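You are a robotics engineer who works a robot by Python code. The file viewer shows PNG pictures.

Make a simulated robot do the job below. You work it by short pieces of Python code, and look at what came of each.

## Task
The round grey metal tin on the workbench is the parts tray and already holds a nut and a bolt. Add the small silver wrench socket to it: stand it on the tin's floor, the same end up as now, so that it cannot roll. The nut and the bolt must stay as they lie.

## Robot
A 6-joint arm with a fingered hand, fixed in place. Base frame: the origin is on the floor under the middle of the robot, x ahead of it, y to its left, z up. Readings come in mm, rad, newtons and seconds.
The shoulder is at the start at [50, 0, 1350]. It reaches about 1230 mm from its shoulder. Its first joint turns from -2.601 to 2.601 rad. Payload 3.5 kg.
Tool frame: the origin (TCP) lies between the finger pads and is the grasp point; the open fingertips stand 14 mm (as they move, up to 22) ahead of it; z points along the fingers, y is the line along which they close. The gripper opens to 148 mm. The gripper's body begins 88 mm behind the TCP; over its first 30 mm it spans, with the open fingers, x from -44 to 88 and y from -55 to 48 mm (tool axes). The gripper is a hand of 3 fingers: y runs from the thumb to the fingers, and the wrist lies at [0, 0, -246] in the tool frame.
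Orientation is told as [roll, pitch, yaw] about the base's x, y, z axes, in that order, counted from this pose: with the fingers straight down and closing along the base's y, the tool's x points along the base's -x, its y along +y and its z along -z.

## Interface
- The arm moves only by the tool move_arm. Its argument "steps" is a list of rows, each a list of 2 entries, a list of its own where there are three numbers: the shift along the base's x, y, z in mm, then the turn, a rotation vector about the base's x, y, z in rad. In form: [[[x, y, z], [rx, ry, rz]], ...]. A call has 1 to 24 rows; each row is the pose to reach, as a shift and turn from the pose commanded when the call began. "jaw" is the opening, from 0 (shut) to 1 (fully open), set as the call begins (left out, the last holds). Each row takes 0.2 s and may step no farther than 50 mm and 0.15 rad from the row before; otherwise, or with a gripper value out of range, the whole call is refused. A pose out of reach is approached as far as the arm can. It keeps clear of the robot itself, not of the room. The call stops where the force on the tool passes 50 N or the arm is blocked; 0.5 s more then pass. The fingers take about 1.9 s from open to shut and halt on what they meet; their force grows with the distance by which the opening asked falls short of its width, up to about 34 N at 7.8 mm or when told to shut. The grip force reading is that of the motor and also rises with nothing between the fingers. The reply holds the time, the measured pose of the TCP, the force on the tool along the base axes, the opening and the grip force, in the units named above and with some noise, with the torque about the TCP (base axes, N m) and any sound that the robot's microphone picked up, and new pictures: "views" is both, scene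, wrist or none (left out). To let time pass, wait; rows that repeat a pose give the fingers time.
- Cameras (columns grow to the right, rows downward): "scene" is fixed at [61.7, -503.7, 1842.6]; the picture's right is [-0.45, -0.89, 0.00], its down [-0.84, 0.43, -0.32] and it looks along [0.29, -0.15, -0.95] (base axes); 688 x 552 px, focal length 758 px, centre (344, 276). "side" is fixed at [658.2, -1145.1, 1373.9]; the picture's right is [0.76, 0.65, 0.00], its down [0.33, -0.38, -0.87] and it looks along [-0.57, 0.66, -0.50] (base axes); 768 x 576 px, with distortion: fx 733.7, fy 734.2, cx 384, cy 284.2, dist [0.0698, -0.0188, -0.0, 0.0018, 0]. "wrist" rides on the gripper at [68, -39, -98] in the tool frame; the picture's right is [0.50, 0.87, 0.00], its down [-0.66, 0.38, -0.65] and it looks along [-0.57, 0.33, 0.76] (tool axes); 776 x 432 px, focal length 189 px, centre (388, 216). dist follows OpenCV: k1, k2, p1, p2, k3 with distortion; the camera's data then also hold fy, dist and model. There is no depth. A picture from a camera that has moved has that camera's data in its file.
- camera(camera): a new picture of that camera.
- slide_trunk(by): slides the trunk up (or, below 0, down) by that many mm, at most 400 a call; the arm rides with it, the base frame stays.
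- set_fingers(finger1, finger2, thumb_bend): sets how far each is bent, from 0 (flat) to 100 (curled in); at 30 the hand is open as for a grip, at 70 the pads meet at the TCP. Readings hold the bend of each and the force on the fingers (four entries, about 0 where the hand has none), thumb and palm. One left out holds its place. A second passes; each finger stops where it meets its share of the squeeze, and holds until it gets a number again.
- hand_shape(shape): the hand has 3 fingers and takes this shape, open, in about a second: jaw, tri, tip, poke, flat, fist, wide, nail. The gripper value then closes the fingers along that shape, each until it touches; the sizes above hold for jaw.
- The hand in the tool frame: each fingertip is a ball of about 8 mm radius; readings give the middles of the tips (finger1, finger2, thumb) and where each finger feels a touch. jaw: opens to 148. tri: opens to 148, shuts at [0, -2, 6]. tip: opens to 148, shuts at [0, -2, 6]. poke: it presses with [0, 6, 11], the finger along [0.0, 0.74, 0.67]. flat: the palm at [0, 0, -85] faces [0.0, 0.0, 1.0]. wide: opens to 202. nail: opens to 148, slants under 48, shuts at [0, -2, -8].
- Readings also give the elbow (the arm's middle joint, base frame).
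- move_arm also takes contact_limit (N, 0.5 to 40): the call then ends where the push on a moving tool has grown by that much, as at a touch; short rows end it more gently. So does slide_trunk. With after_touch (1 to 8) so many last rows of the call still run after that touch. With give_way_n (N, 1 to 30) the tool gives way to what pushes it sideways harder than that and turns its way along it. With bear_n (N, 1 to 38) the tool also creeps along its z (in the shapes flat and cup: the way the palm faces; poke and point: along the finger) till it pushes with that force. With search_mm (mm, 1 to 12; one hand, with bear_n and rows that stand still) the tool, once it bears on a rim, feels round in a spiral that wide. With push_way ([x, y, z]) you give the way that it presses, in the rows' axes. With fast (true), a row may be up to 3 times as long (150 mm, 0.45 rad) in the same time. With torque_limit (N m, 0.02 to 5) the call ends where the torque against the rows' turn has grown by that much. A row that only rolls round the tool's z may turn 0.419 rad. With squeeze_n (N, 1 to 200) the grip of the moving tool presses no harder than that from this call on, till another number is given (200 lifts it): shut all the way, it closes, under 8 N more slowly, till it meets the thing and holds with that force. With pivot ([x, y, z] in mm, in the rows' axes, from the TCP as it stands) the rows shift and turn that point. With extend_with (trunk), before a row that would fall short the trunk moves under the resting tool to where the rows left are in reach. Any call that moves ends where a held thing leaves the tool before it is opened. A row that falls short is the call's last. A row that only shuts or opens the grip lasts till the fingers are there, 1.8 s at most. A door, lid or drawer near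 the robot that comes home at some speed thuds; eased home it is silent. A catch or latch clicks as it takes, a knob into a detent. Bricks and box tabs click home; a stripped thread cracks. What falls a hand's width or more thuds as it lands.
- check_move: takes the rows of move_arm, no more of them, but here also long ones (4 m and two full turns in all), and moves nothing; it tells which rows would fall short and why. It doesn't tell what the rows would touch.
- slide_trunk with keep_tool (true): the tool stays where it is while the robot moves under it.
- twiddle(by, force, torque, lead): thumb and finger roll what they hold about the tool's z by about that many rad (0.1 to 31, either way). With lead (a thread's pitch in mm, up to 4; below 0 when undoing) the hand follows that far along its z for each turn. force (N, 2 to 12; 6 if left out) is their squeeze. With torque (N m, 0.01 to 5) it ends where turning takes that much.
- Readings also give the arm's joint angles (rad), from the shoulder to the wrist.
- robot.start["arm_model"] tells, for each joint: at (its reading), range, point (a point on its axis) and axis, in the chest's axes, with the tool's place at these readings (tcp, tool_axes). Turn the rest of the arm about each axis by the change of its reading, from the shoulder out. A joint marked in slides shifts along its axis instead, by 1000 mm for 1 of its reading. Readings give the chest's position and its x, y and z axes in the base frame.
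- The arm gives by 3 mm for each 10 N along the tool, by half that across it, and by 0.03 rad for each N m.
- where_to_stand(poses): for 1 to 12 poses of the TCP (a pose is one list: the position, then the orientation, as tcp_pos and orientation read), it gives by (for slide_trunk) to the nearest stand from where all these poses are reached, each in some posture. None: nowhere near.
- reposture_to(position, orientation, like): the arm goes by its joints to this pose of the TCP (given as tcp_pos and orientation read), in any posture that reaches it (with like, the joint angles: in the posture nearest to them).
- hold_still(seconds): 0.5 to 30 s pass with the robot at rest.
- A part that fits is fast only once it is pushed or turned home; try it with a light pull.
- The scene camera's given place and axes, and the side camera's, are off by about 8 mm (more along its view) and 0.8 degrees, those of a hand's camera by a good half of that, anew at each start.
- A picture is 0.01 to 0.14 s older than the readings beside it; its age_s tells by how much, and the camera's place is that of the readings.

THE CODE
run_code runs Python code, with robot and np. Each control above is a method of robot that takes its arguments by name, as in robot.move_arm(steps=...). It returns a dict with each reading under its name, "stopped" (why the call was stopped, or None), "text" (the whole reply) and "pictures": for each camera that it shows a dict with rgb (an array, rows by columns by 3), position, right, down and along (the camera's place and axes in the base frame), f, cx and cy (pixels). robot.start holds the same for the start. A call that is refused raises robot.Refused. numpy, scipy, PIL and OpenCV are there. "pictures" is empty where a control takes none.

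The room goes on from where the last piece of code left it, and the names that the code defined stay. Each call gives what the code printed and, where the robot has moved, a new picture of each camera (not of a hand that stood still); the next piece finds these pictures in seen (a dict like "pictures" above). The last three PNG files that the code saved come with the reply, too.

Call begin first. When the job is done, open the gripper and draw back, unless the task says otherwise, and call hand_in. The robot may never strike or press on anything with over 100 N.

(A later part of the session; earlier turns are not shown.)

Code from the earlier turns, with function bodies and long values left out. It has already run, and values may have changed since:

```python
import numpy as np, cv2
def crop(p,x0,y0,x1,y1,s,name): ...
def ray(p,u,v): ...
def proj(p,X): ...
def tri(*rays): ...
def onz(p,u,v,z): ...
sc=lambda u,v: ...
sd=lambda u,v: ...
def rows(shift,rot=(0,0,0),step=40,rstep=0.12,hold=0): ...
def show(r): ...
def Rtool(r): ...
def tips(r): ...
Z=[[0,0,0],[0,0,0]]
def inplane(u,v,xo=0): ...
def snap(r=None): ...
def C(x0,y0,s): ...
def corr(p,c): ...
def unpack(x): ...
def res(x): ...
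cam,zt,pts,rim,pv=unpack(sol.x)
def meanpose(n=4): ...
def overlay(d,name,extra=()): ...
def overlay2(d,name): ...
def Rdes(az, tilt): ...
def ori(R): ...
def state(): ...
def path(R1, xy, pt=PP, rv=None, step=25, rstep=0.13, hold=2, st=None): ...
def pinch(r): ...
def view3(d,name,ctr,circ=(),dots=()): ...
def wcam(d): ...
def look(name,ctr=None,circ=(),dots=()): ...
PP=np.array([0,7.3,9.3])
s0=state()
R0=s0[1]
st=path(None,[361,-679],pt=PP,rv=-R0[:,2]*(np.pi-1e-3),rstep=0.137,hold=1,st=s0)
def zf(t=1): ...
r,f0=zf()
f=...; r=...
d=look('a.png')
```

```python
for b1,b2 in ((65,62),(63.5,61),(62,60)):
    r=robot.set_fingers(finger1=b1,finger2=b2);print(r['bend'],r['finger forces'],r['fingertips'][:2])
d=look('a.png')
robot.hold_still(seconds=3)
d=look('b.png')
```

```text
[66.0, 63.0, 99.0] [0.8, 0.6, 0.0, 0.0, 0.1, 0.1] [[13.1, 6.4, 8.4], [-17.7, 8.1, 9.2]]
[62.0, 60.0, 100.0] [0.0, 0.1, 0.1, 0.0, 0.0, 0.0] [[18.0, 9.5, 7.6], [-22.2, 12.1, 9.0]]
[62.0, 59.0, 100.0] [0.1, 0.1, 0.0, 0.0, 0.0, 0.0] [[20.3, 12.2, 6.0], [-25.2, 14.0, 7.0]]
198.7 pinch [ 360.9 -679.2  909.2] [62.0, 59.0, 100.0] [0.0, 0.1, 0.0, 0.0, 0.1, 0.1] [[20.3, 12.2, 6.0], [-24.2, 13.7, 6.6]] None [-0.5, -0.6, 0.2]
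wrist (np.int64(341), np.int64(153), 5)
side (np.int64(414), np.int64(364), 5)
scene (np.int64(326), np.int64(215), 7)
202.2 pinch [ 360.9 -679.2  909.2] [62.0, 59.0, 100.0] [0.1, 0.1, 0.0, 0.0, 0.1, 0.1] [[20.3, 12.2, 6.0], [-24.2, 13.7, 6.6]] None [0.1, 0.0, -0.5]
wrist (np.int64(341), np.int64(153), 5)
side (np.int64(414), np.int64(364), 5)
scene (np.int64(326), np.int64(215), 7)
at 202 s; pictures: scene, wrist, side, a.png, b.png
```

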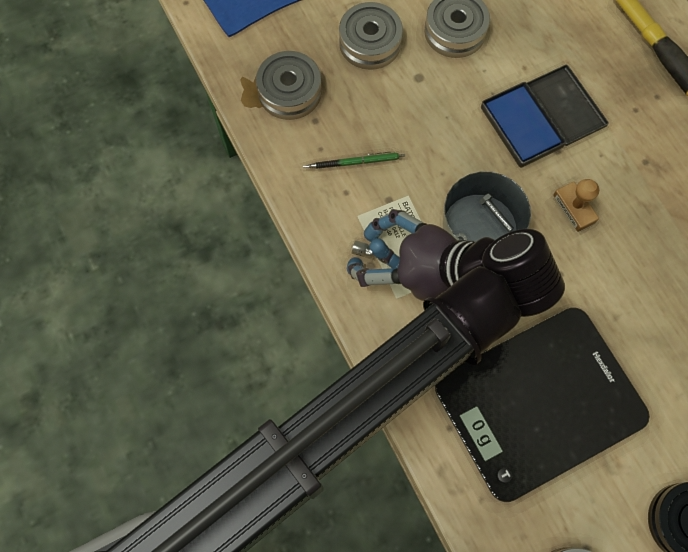

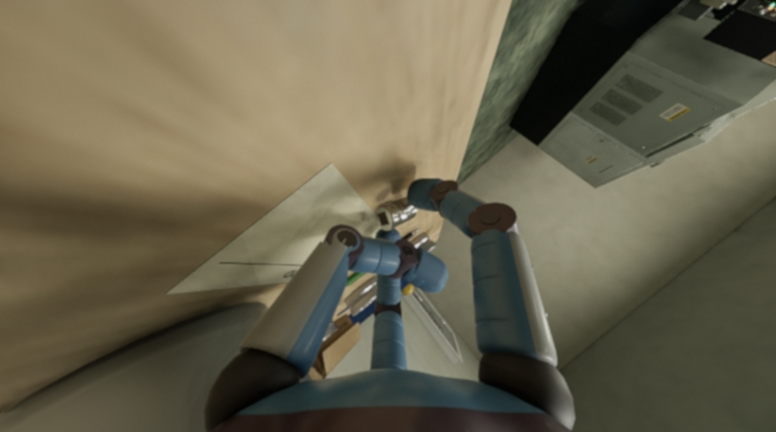

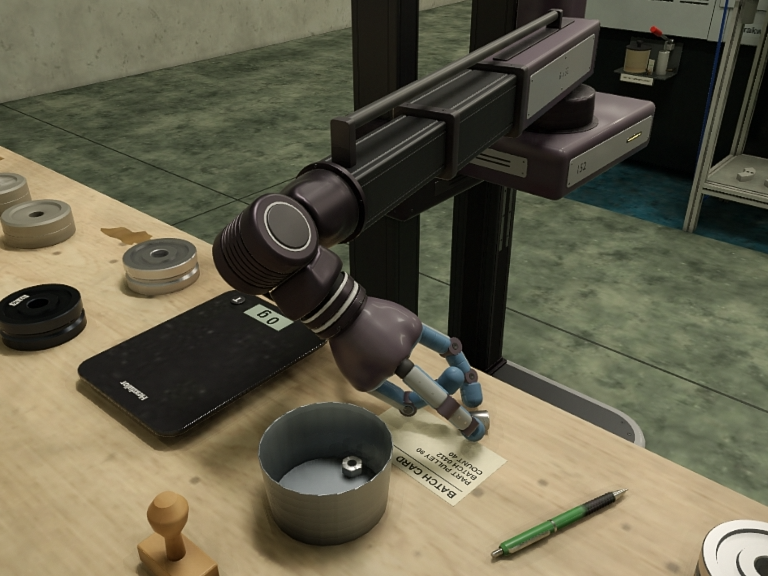

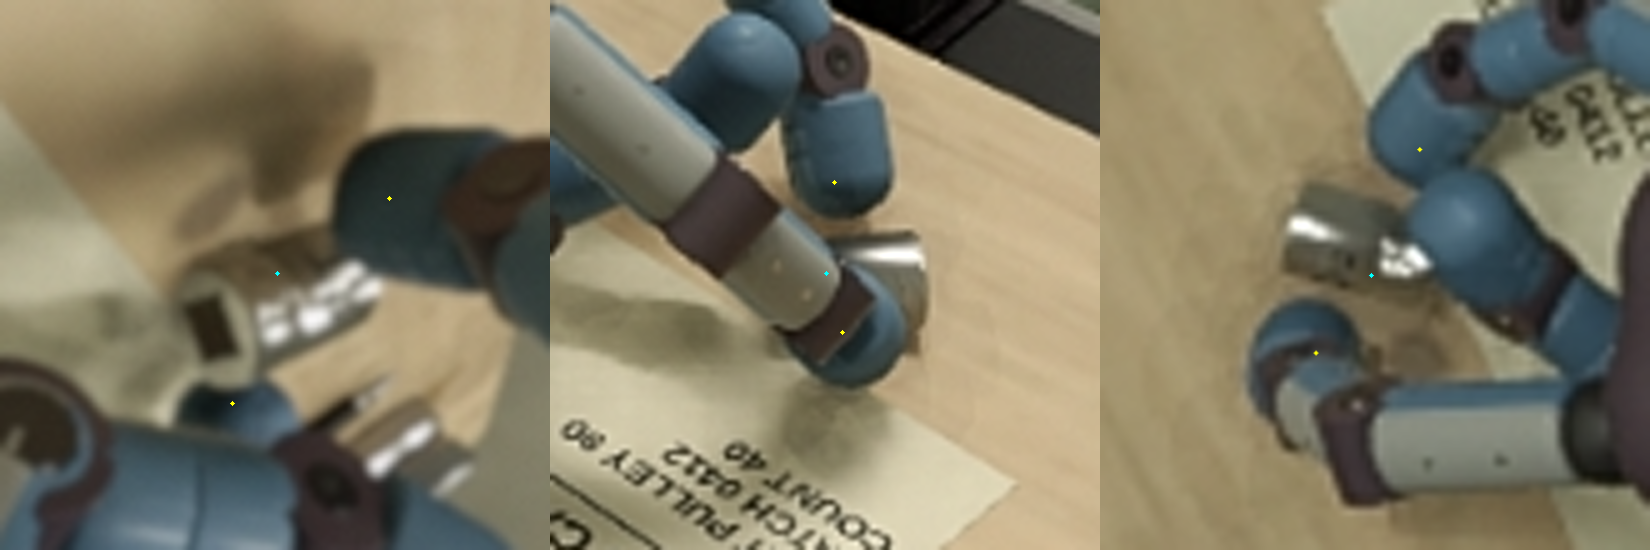

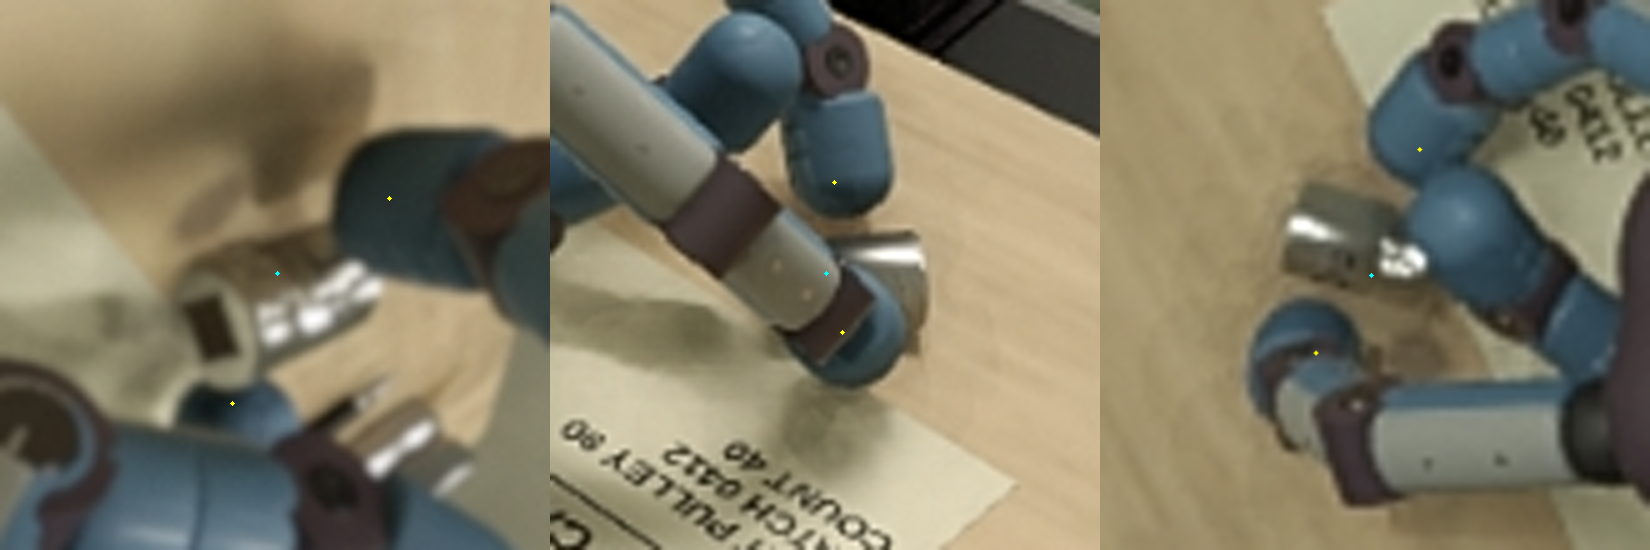

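```python
r=robot.slide_trunk(by=25,contact_limit=3);print(r['stopped'])
r=robot.slide_trunk(by=105);print(r['stopped'],pinch(r))
PP=np.array([0,9.5,6.])
st=path(Rdes(35,0),[385,-660],pt=PP);c=robot.check_move(steps=st);print(c['text'])
r=robot.move_arm(steps=st);print(r['stopped'])
L=np.array([366,-679,911.])
d=look('a.png',L,dots=[L]);print(d['r']['joint angles'])
```

```text
None
None [ 361.4 -678.  1038.5]
every row is in reach
fingertips at the last pose, as now bent (base frame): [[375.0, -643.0, 963.0], [402.0, -678.0, 963.0], [401.0, -650.0, 1007.0]]
None
209.5 pinch [ 386.1 -660.7  964.7] [62.0, 59.0, 100.0] [0.0, 0.0, 0.1, 0.0, 0.1, 0.1] [[20.3, 12.2, 6.0], [-24.2, 13.7, 6.6]] None [0.0, -0.2, -0.6]
wrist (np.int64(314), np.int64(110), 5)
side (np.int64(419), np.int64(364), 5)
scene (np.int64(324), np.int64(211), 7)
[1.114, 0.0, 0.15, 0.15, 0.0, -1.569, -1.721]
at 210 s; pictures: scene, wrist, side, a.png
```

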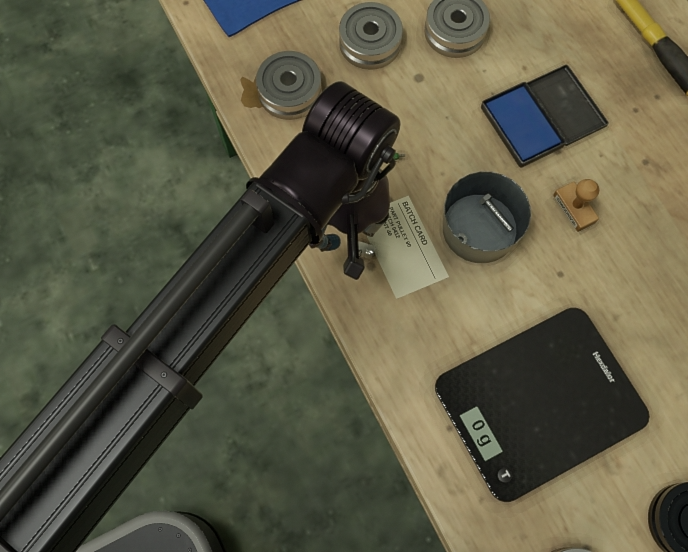

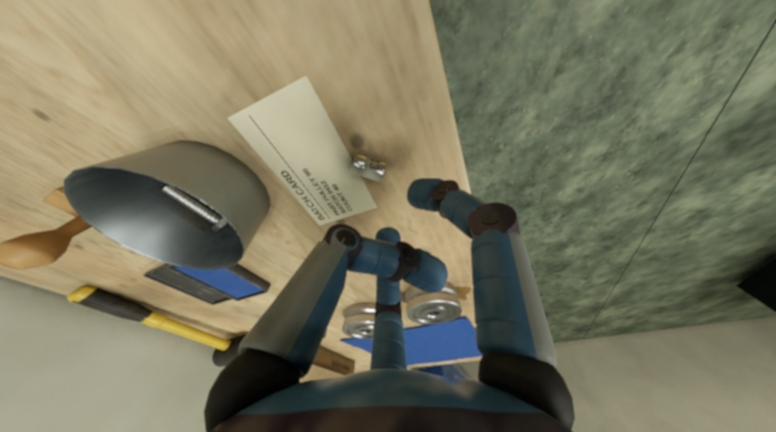

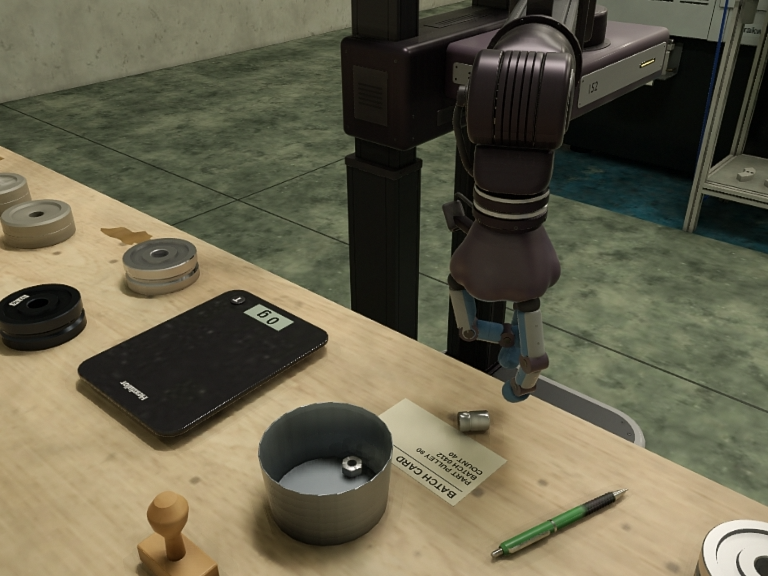

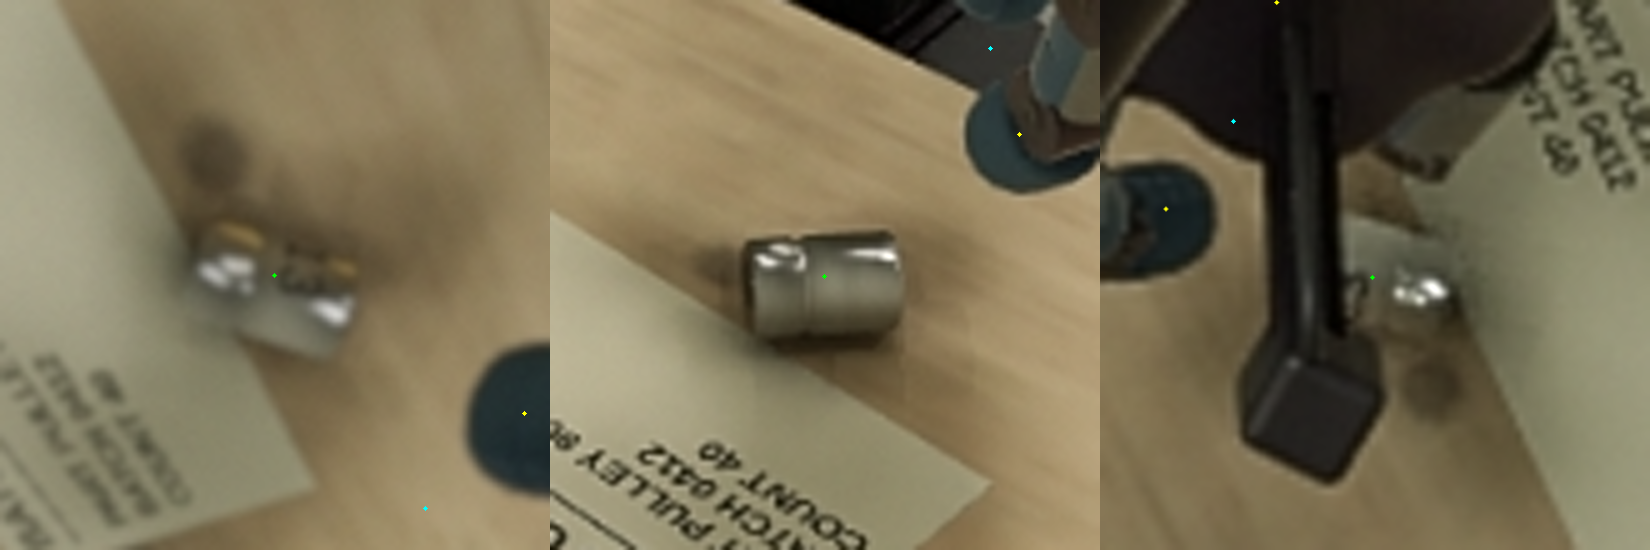

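```python
qs=corr(d['side'],cam['side']);qw=corr(d['wrist'],cam['wrist'])
zl=911.2
a1=onz(qs,419+(750-550)/5,364+289/5,zl);b1=onz(qs,419+(899-550)/5,364+281/5,zl)
a2=onz(qw,314+200/5,110+272/5,zl);b2=onz(qw,314+348/5,110+312/5,zl)
for a,b in ((a1,b1),(a2,b2)): print(a,b,(a+b)/2,np.linalg.norm(b-a),np.degrees(np.arctan2(*(b-a)[1::-1])))
L=(a1+b1+a2+b2)/4;azL=41
st=path(Rdes(azL,45),L[:2],pt=PP);c=robot.check_move(steps=st);print(c['text'])
r=robot.move_arm(steps=st);print(r['stopped'],pinch(r))
r=robot.set_fingers(finger1=60,finger2=60)
r=robot.slide_trunk(by=float(945-pinch(r)[2]),contact_limit=3);print(r['stopped'],pinch(r))
u=np.array([np.cos(np.radians(azL)),np.sin(np.radians(azL)),0])
d=look('a.png',L+[0,0,8],[(L+13.5*u,u),(L-13.5*u,u)],dots=[L]);print(d['r']['joint angles'])
```

```text
[ 357.5 -691.4  911.2] [ 377.4 -670.8  911.2] [ 367.5 -681.1  911.2] 28.689832737526146 45.949647262817415
[ 359.7 -690.7  911.2] [ 378.  -670.2  911.2] [ 368.9 -680.4  911.2] 27.561084045757667 48.32128872460866
every row is in reach
fingertips at the last pose, as now bent (base frame): [[355.0, -665.0, 1029.0], [385.0, -697.0, 1027.0], [401.0, -651.0, 1048.0]]
None [ 367.7 -681.9 1030.4]
None [ 366.9 -682.   946.9]
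219.5 pinch [ 366.9 -682.   947. ] [60.0, 59.0, 100.0] [0.0, 0.0, 0.0, 0.1, 0.0, 0.1] [[22.7, 12.9, 6.1], [-24.2, 13.7, 6.6]] None [-0.4, -0.8, 0.1]
wrist (np.int64(365), np.int64(153), 5)
side (np.int64(420), np.int64(360), 5)
scene (np.int64(324), np.int64(207), 7)
[0.906, 0.0, 0.141, 0.141, -0.789, -1.536, -1.613]
at 220 s; pictures: scene, wrist, side, a.png
```

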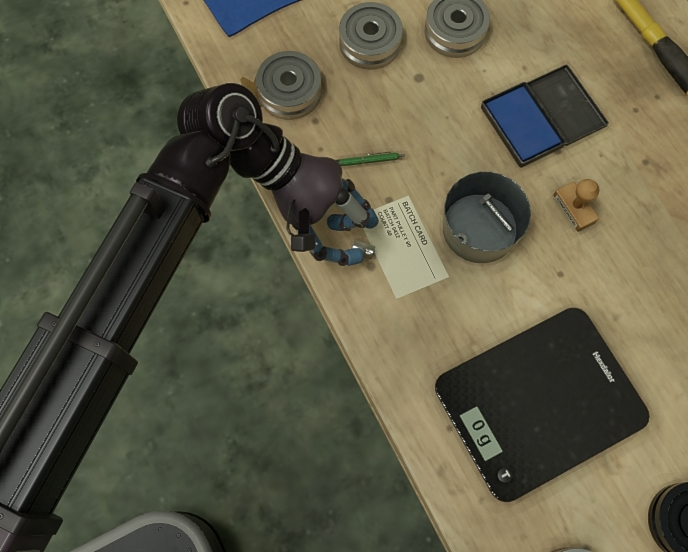

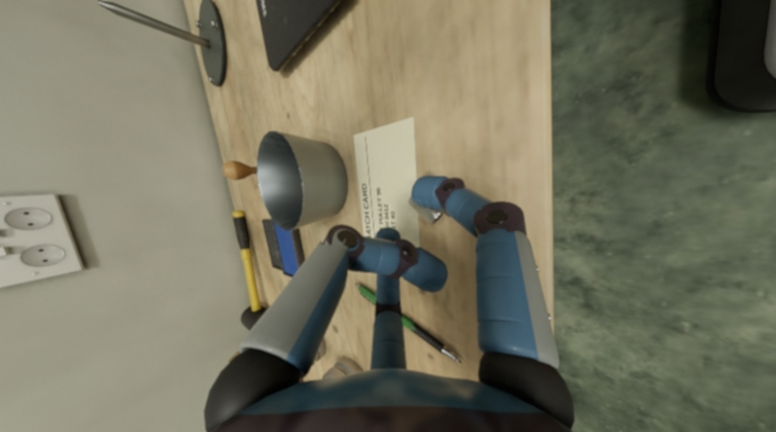

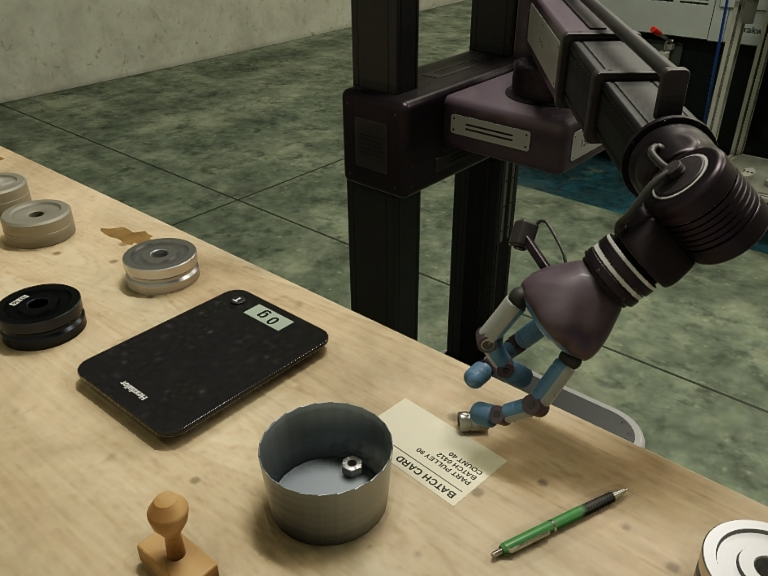

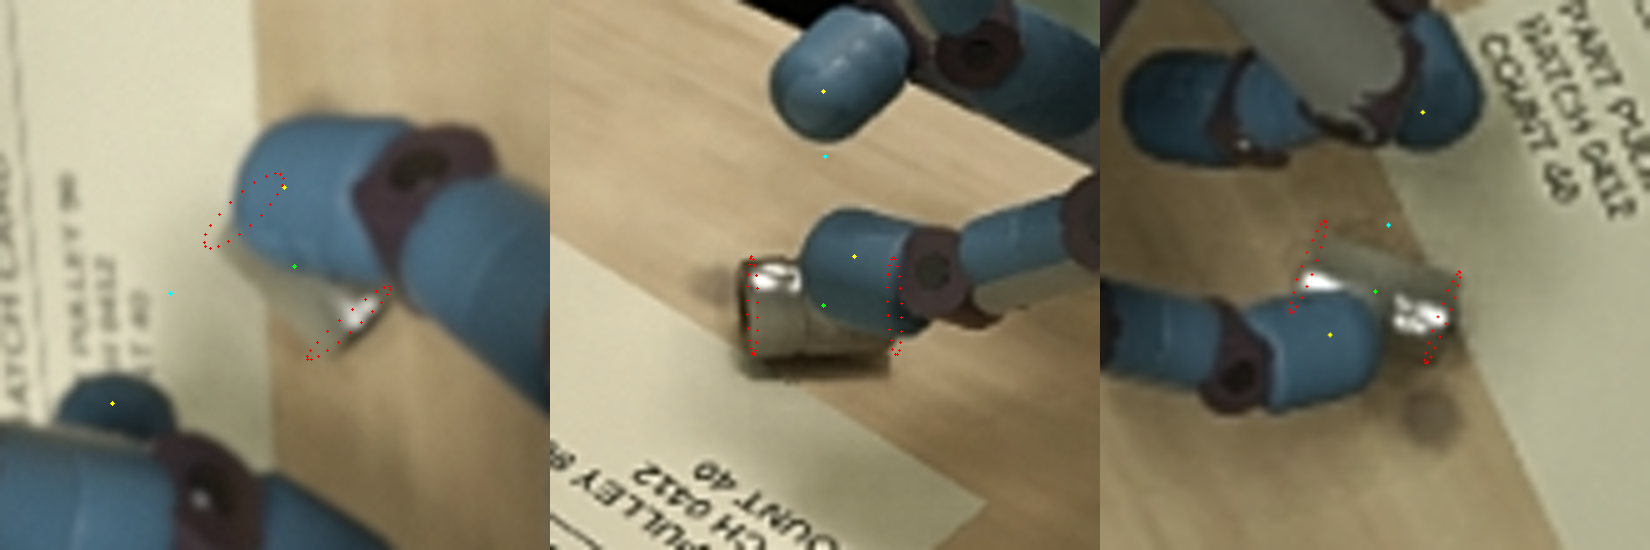

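```python
azL=45;L=np.array([367.7,-681,911.0]);u=np.array([np.cos(np.radians(azL)),np.sin(np.radians(azL)),0])
st=path(Rdes(azL,45),(L+1.5*u)[:2],pt=PP,rstep=0.04,hold=3)
r=robot.move_arm(steps=st);print(r['stopped'],pinch(r))
r=robot.slide_trunk(by=float(917-pinch(r)[2]),contact_limit=1.5);print(r['stopped'],pinch(r))
d=look('a.png',L,[(L+13.5*u,u),(L-13.5*u,u)],dots=[L]);print(d['r']['joint angles'])
```

```text
None [ 370.  -678.8  945. ]
None [ 369.  -678.9  917. ]
224.0 pinch [ 369.  -679.   917.1] [60.0, 59.0, 100.0] [0.1, 0.1, 0.0, 0.0, 0.0, 0.1] [[24.1, 13.8, 5.8], [-24.2, 13.7, 6.6]] None [-0.3, -0.4, 0.1]
wrist (np.int64(346), np.int64(154), 5)
side (np.int64(419), np.int64(366), 5)
scene (np.int64(324), np.int64(210), 7)
[0.904, 0.0, 0.136, 0.136, -0.78, -1.487, -1.649]
at 224 s; pictures: scene, wrist, side, a.png
```

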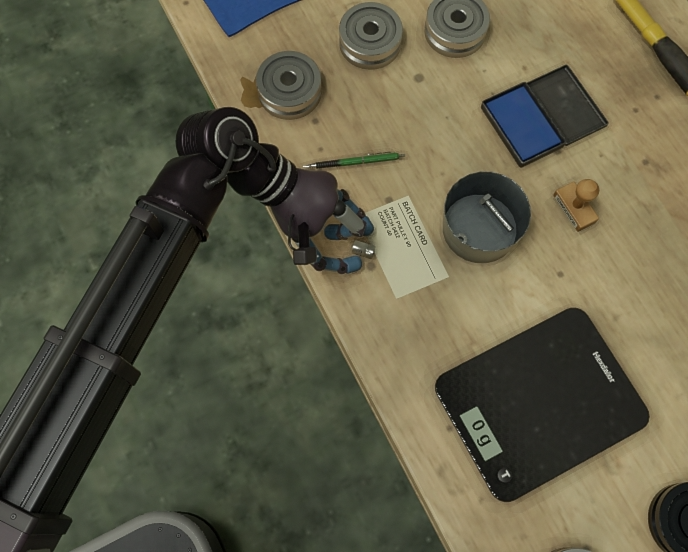

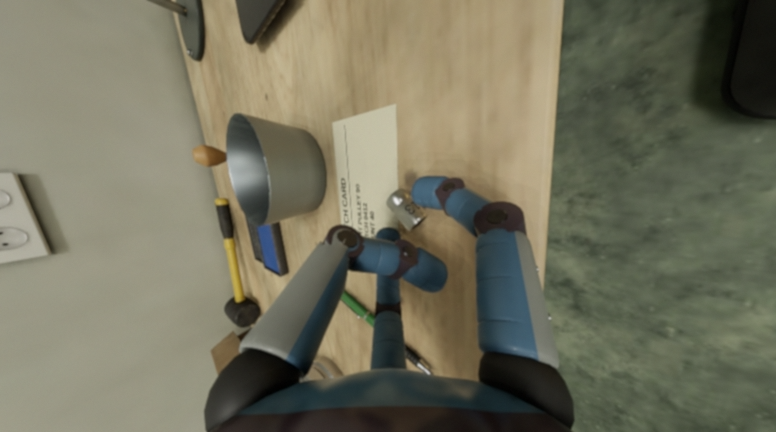

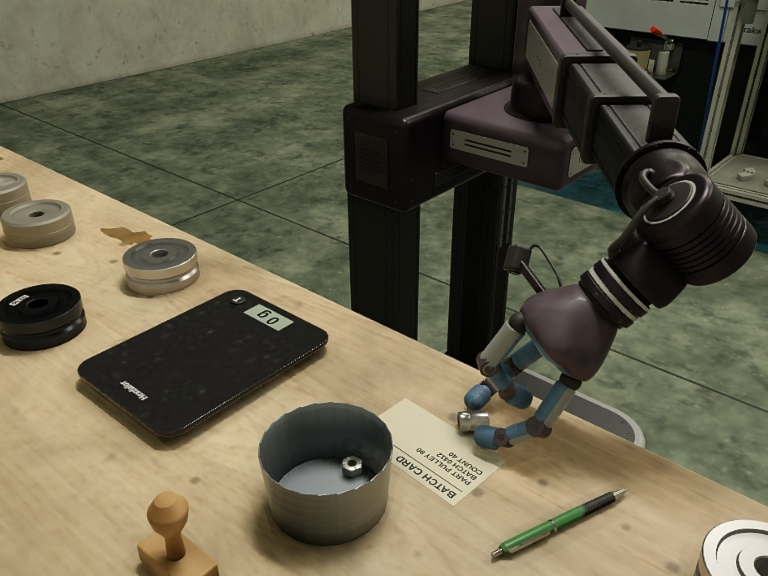

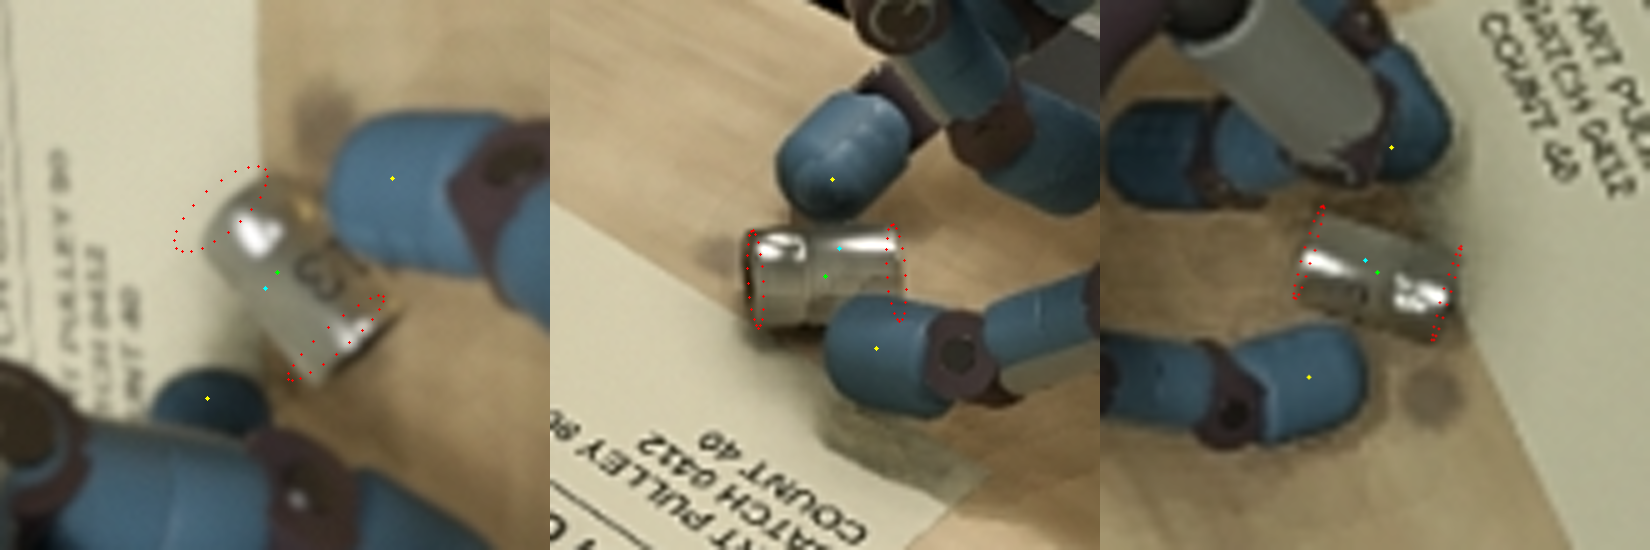

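```python
r=robot.set_fingers(finger1=62,finger2=62.5);print(r['bend'],r['fingertips'][:2],r['finger forces'])
r=robot.slide_trunk(by=-3,contact_limit=1.2)
for i in range(5):
    r,f=zf();print(r['stopped'],pinch(r),tips(r)[:2,2],f,r['finger forces'],r['fingertips'][:2])
    if f[2]>0.35 or max(r['finger forces'])>0.35: break
    r=robot.slide_trunk(by=-1.5,contact_limit=1.2);print(r['stopped'])
d=look('a.png',L,[(L+13.5*u,u),(L-13.5*u,u)],dots=[L])
```

```text
[62.0, 62.0, 100.0] [[20.1, 11.1, 5.7], [-20.0, 11.9, 5.8]] [0.1, 0.0, 0.2, 0.0, 0.1, 0.0]
None [ 368.4 -677.6  914.2] [913.2 912.7] [-0.3 -0.1  0.1] [0.1, 0.0, 0.0, 0.1, 0.0, 0.1] [[20.1, 11.1, 5.7], [-20.0, 11.9, 5.8]]
None
None [ 368.9 -680.1  913.9] [912.9 912.5] [ 0.1 -0.3 -0.2] [0.0, 0.1, 0.0, 0.0, 0.1, 0.0] [[20.1, 11.1, 5.7], [-20.0, 11.9, 5.8]]
None
None [ 368.8 -679.3  910.6] [909.6 909.2] [ 0.1  0.1 -0.1] [0.0, 0.0, 0.0, 0.0, 0.1, 0.0] [[20.1, 11.1, 5.7], [-20.0, 11.9, 5.8]]
None
None [ 368.8 -679.3  910.6] [909.7 909.2] [0.2 0.1 0.2] [0.0, 0.0, 0.1, 0.1, 0.1, 0.1] [[20.1, 11.1, 5.7], [-20.0, 11.9, 5.8]]
the force on the tool changed by as much as was asked; the commanded pose is now the measured one
None [ 368.8 -679.2  909.9] [908.4 908.6] [-0.3  0.   0.1] [0.0, 0.0, 0.0, 0.0, 0.0, 0.1] [[20.1, 11.3, 6.3], [-18.7, 12.8, 4.7]]
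the force on the tool changed by as much as was asked; the commanded pose is now the measured one
235.6 pinch [ 370.6 -678.5  911. ] [62.0, 62.0, 100.0] [1.6, 0.1, 0.0, 0.0, 0.1, 0.0] [[18.9, 11.6, 4.8], [-19.4, 11.2, 4.9]] [[15.8, 16.1, 15.1], None, None] [-0.1, -0.4, 1.6]
wrist (np.int64(341), np.int64(153), 5)
side (np.int64(419), np.int64(366), 5)
scene (np.int64(324), np.int64(210), 7)
at 236 s; pictures: scene, wrist, side, a.png
```

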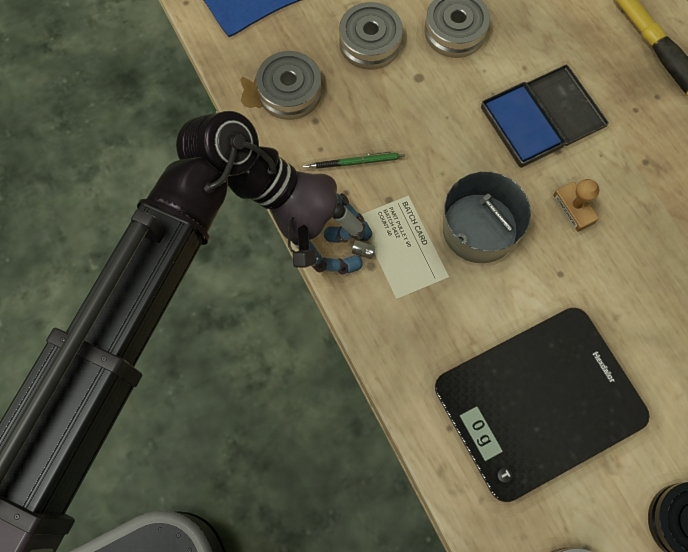

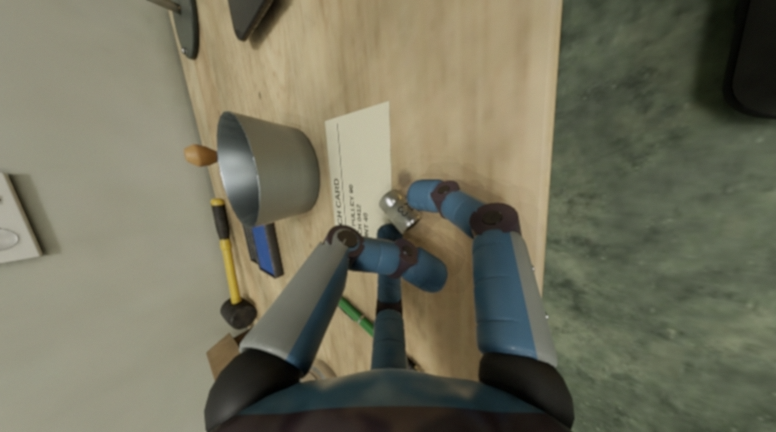

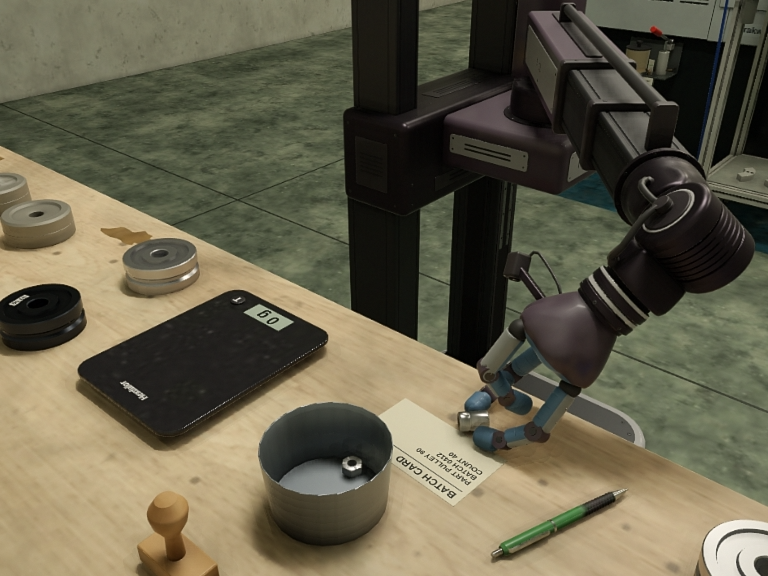

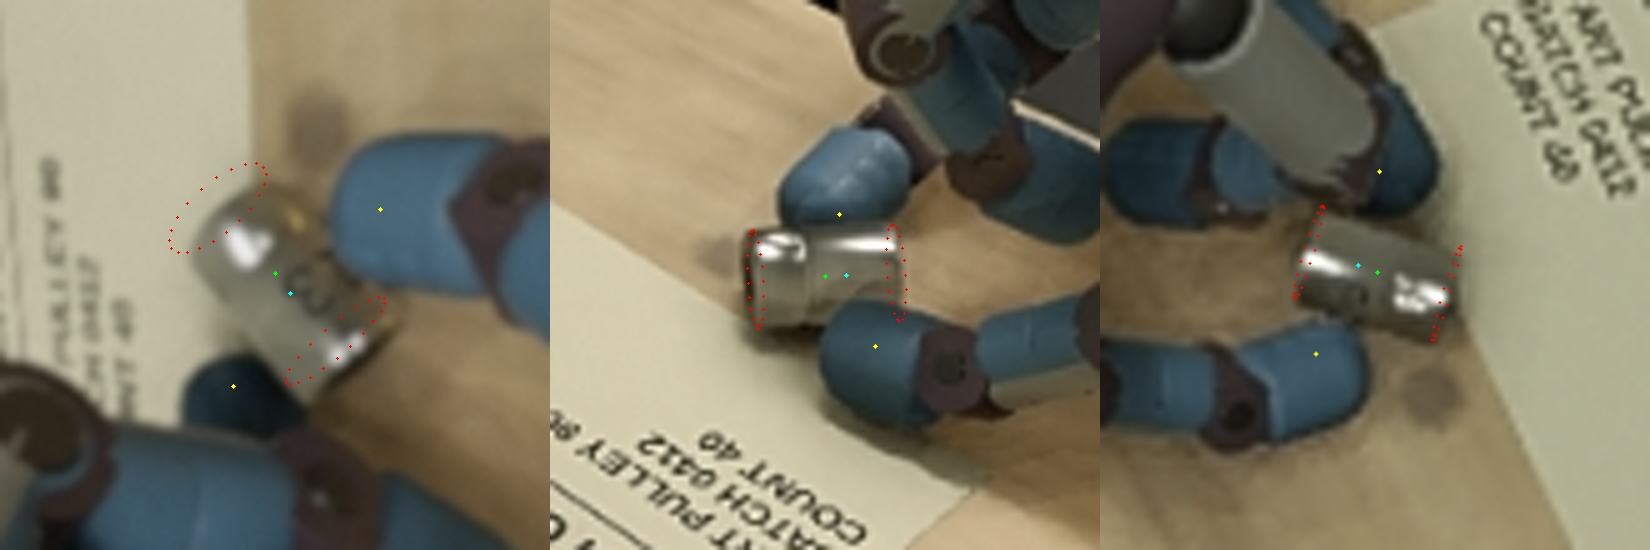

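```python
r=robot.move_arm(steps=[Z]*2,squeeze_n=14)
r=robot.set_fingers(finger1=63.5,finger2=63.5);print(r['bend'],r['finger forces'],r['fingertips'][:2],r.get('touch'))
r=robot.set_fingers(finger1=69,finger2=69);print(r['bend'],r['finger forces'],r['fingertips'][:2],r.get('touch'))
d=look('a.png',L,[(L+13.5*u,u),(L-13.5*u,u)],dots=[L])
```

```text
[63.0, 63.0, 100.0] [0.0, 0.0, 0.1, 0.0, 0.1, 0.0] [[17.4, 10.0, 5.8], [-18.0, 9.3, 6.3]] None
[64.0, 64.0, 100.0] [4.3, 4.6, 0.0, 0.1, 0.0, 0.0] [[16.4, 7.4, 8.9], [-15.0, 7.2, 10.1]] [[10.0, 7.8, 9.9], [-9.4, 8.4, 10.0], None]
239.0 pinch [ 371.1 -678.1  911. ] [64.0, 64.0, 100.0] [4.4, 4.9, 0.0, 0.0, 0.0, 0.1] [[16.4, 7.4, 8.9], [-15.0, 7.2, 10.1]] [[10.0, 7.8, 10.4], [-11.0, 8.2, 11.2], None] [0.3, 0.7, 2.4]
wrist (np.int64(341), np.int64(152), 5)
side (np.int64(419), np.int64(366), 5)
scene (np.int64(324), np.int64(210), 7)
at 239 s; pictures: scene, wrist, side, a.png
```

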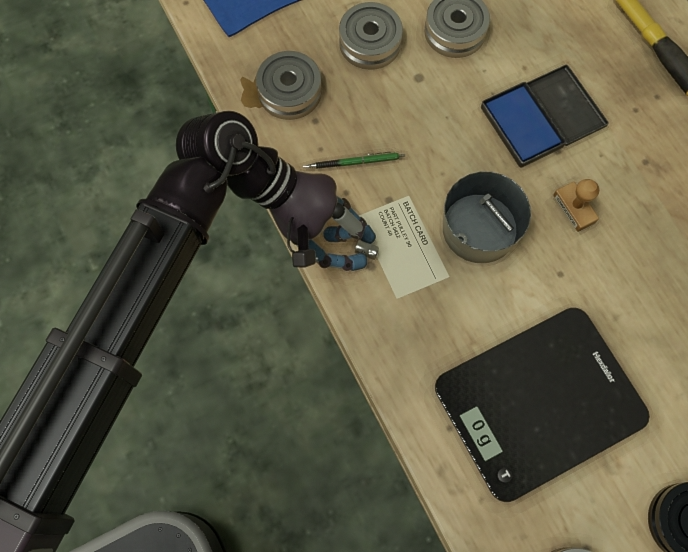

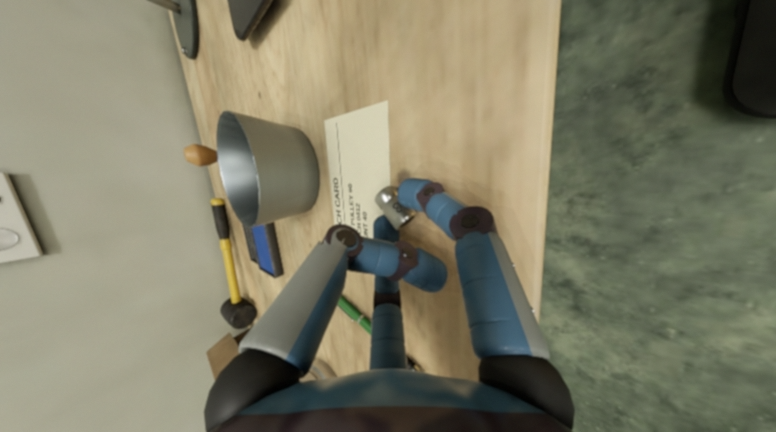

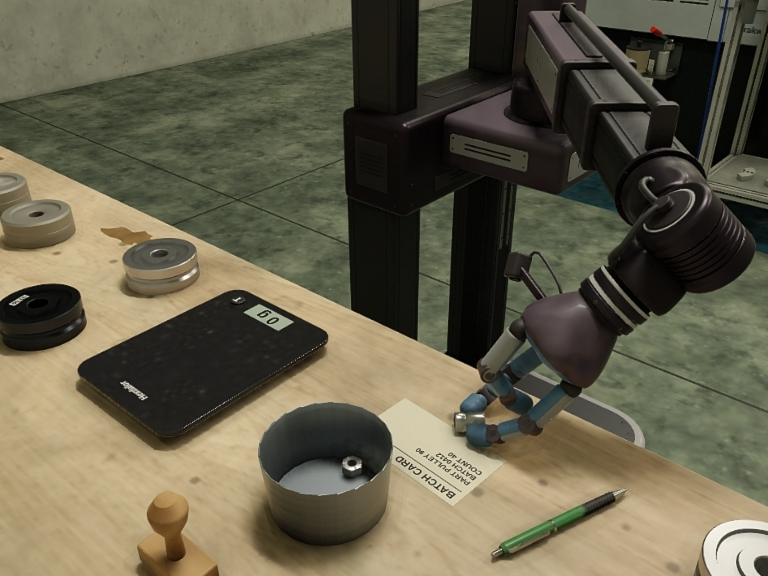

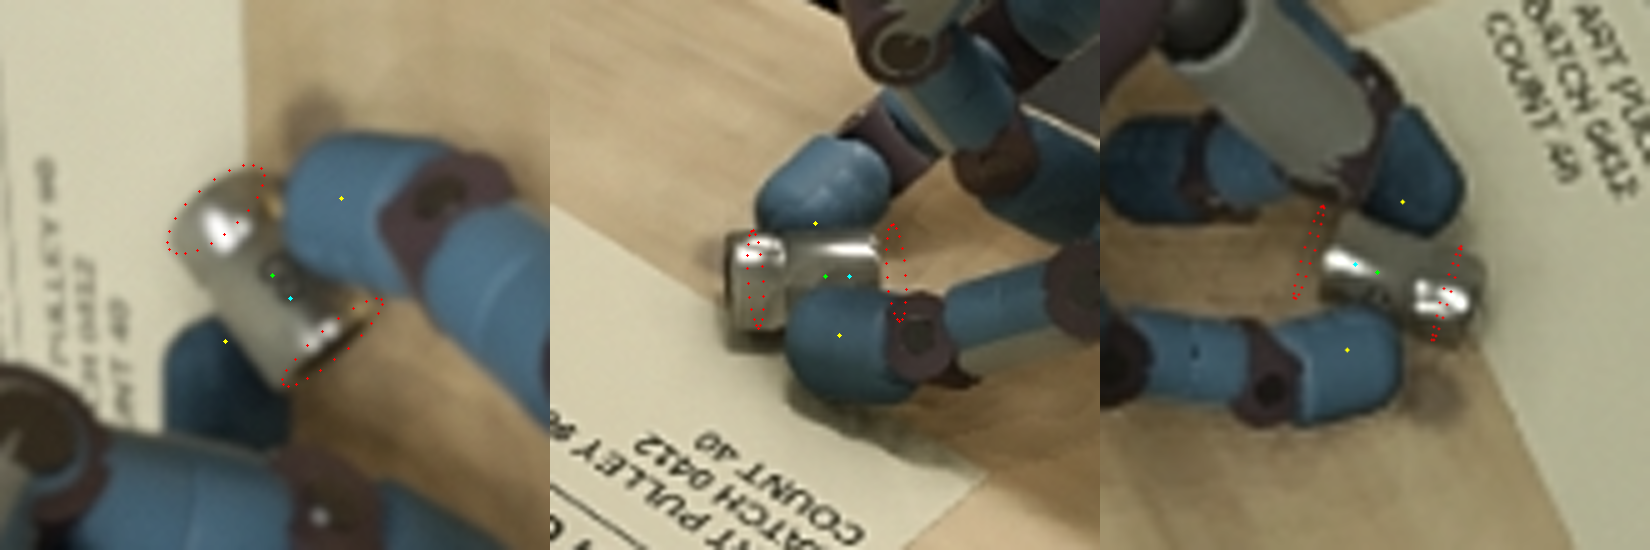

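```python
PP=np.array([0,7.3,9.5])
r=robot.slide_trunk(by=24,contact_limit=10);print(r['stopped'])
d=look('a.png')
assert min(d['r']['finger forces'][:2])>1.5
s0=state();R0=s0[1]
st=path(None,[364,-677],pt=PP,rv=R0[:,2]*(np.pi-1e-3),rstep=0.137,hold=1,st=s0)
c=robot.check_move(steps=st);print(c['text'])
if c['text'].startswith('every'):
    r=robot.move_arm(steps=st);print(r['stopped'])
    d=look('b.png');print(d['r']['joint angles'],Rtool(d['r'])*100)
```

```text
None
241.7 pinch [ 366.7 -682.   933.4] [65.0, 65.0, 100.0] [2.5, 2.3, 0.0, 0.1, 0.1, 0.0] [[13.3, 7.6, 8.3], [-11.4, 8.0, 9.0]] [[8.3, 11.4, 15.2], [-5.7, 10.2, 10.8], None] [0.3, 1.0, 0.6]
wrist (np.int64(341), np.int64(153), 5)
side (np.int64(419), np.int64(348), 5)
scene (np.int64(326), np.int64(204), 7)
every row is in reach
fingertips at the last pose, as now bent (base frame): [[373.0, -686.0, 945.0], [355.0, -669.0, 944.0], [376.0, -664.0, 993.0]]
None
247.8 pinch [ 362.  -677.2  942.4] [65.0, 65.0, 100.0] [2.3, 2.1, 0.1, 0.0, 0.1, 0.0] [[13.3, 7.6, 8.3], [-11.4, 8.0, 9.0]] [[9.5, 12.1, 14.4], [-5.6, 9.5, 11.6], None] [-0.8, 0.1, 0.6]
wrist (np.int64(341), np.int64(153), 5)
side (np.int64(419), np.int64(336), 5)
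scene (np.int64(324), np.int64(206), 7)
[0.888, 0.0, 0.133, 0.133, -0.778, -1.506, 1.497] [[ 70.2 -50.3 -50.4]
 [-71.2 -50.2 -49.1]
 [ -0.6  70.3 -71.1]]
at 248 s; pictures: scene, wrist, side, a.png, b.png
```

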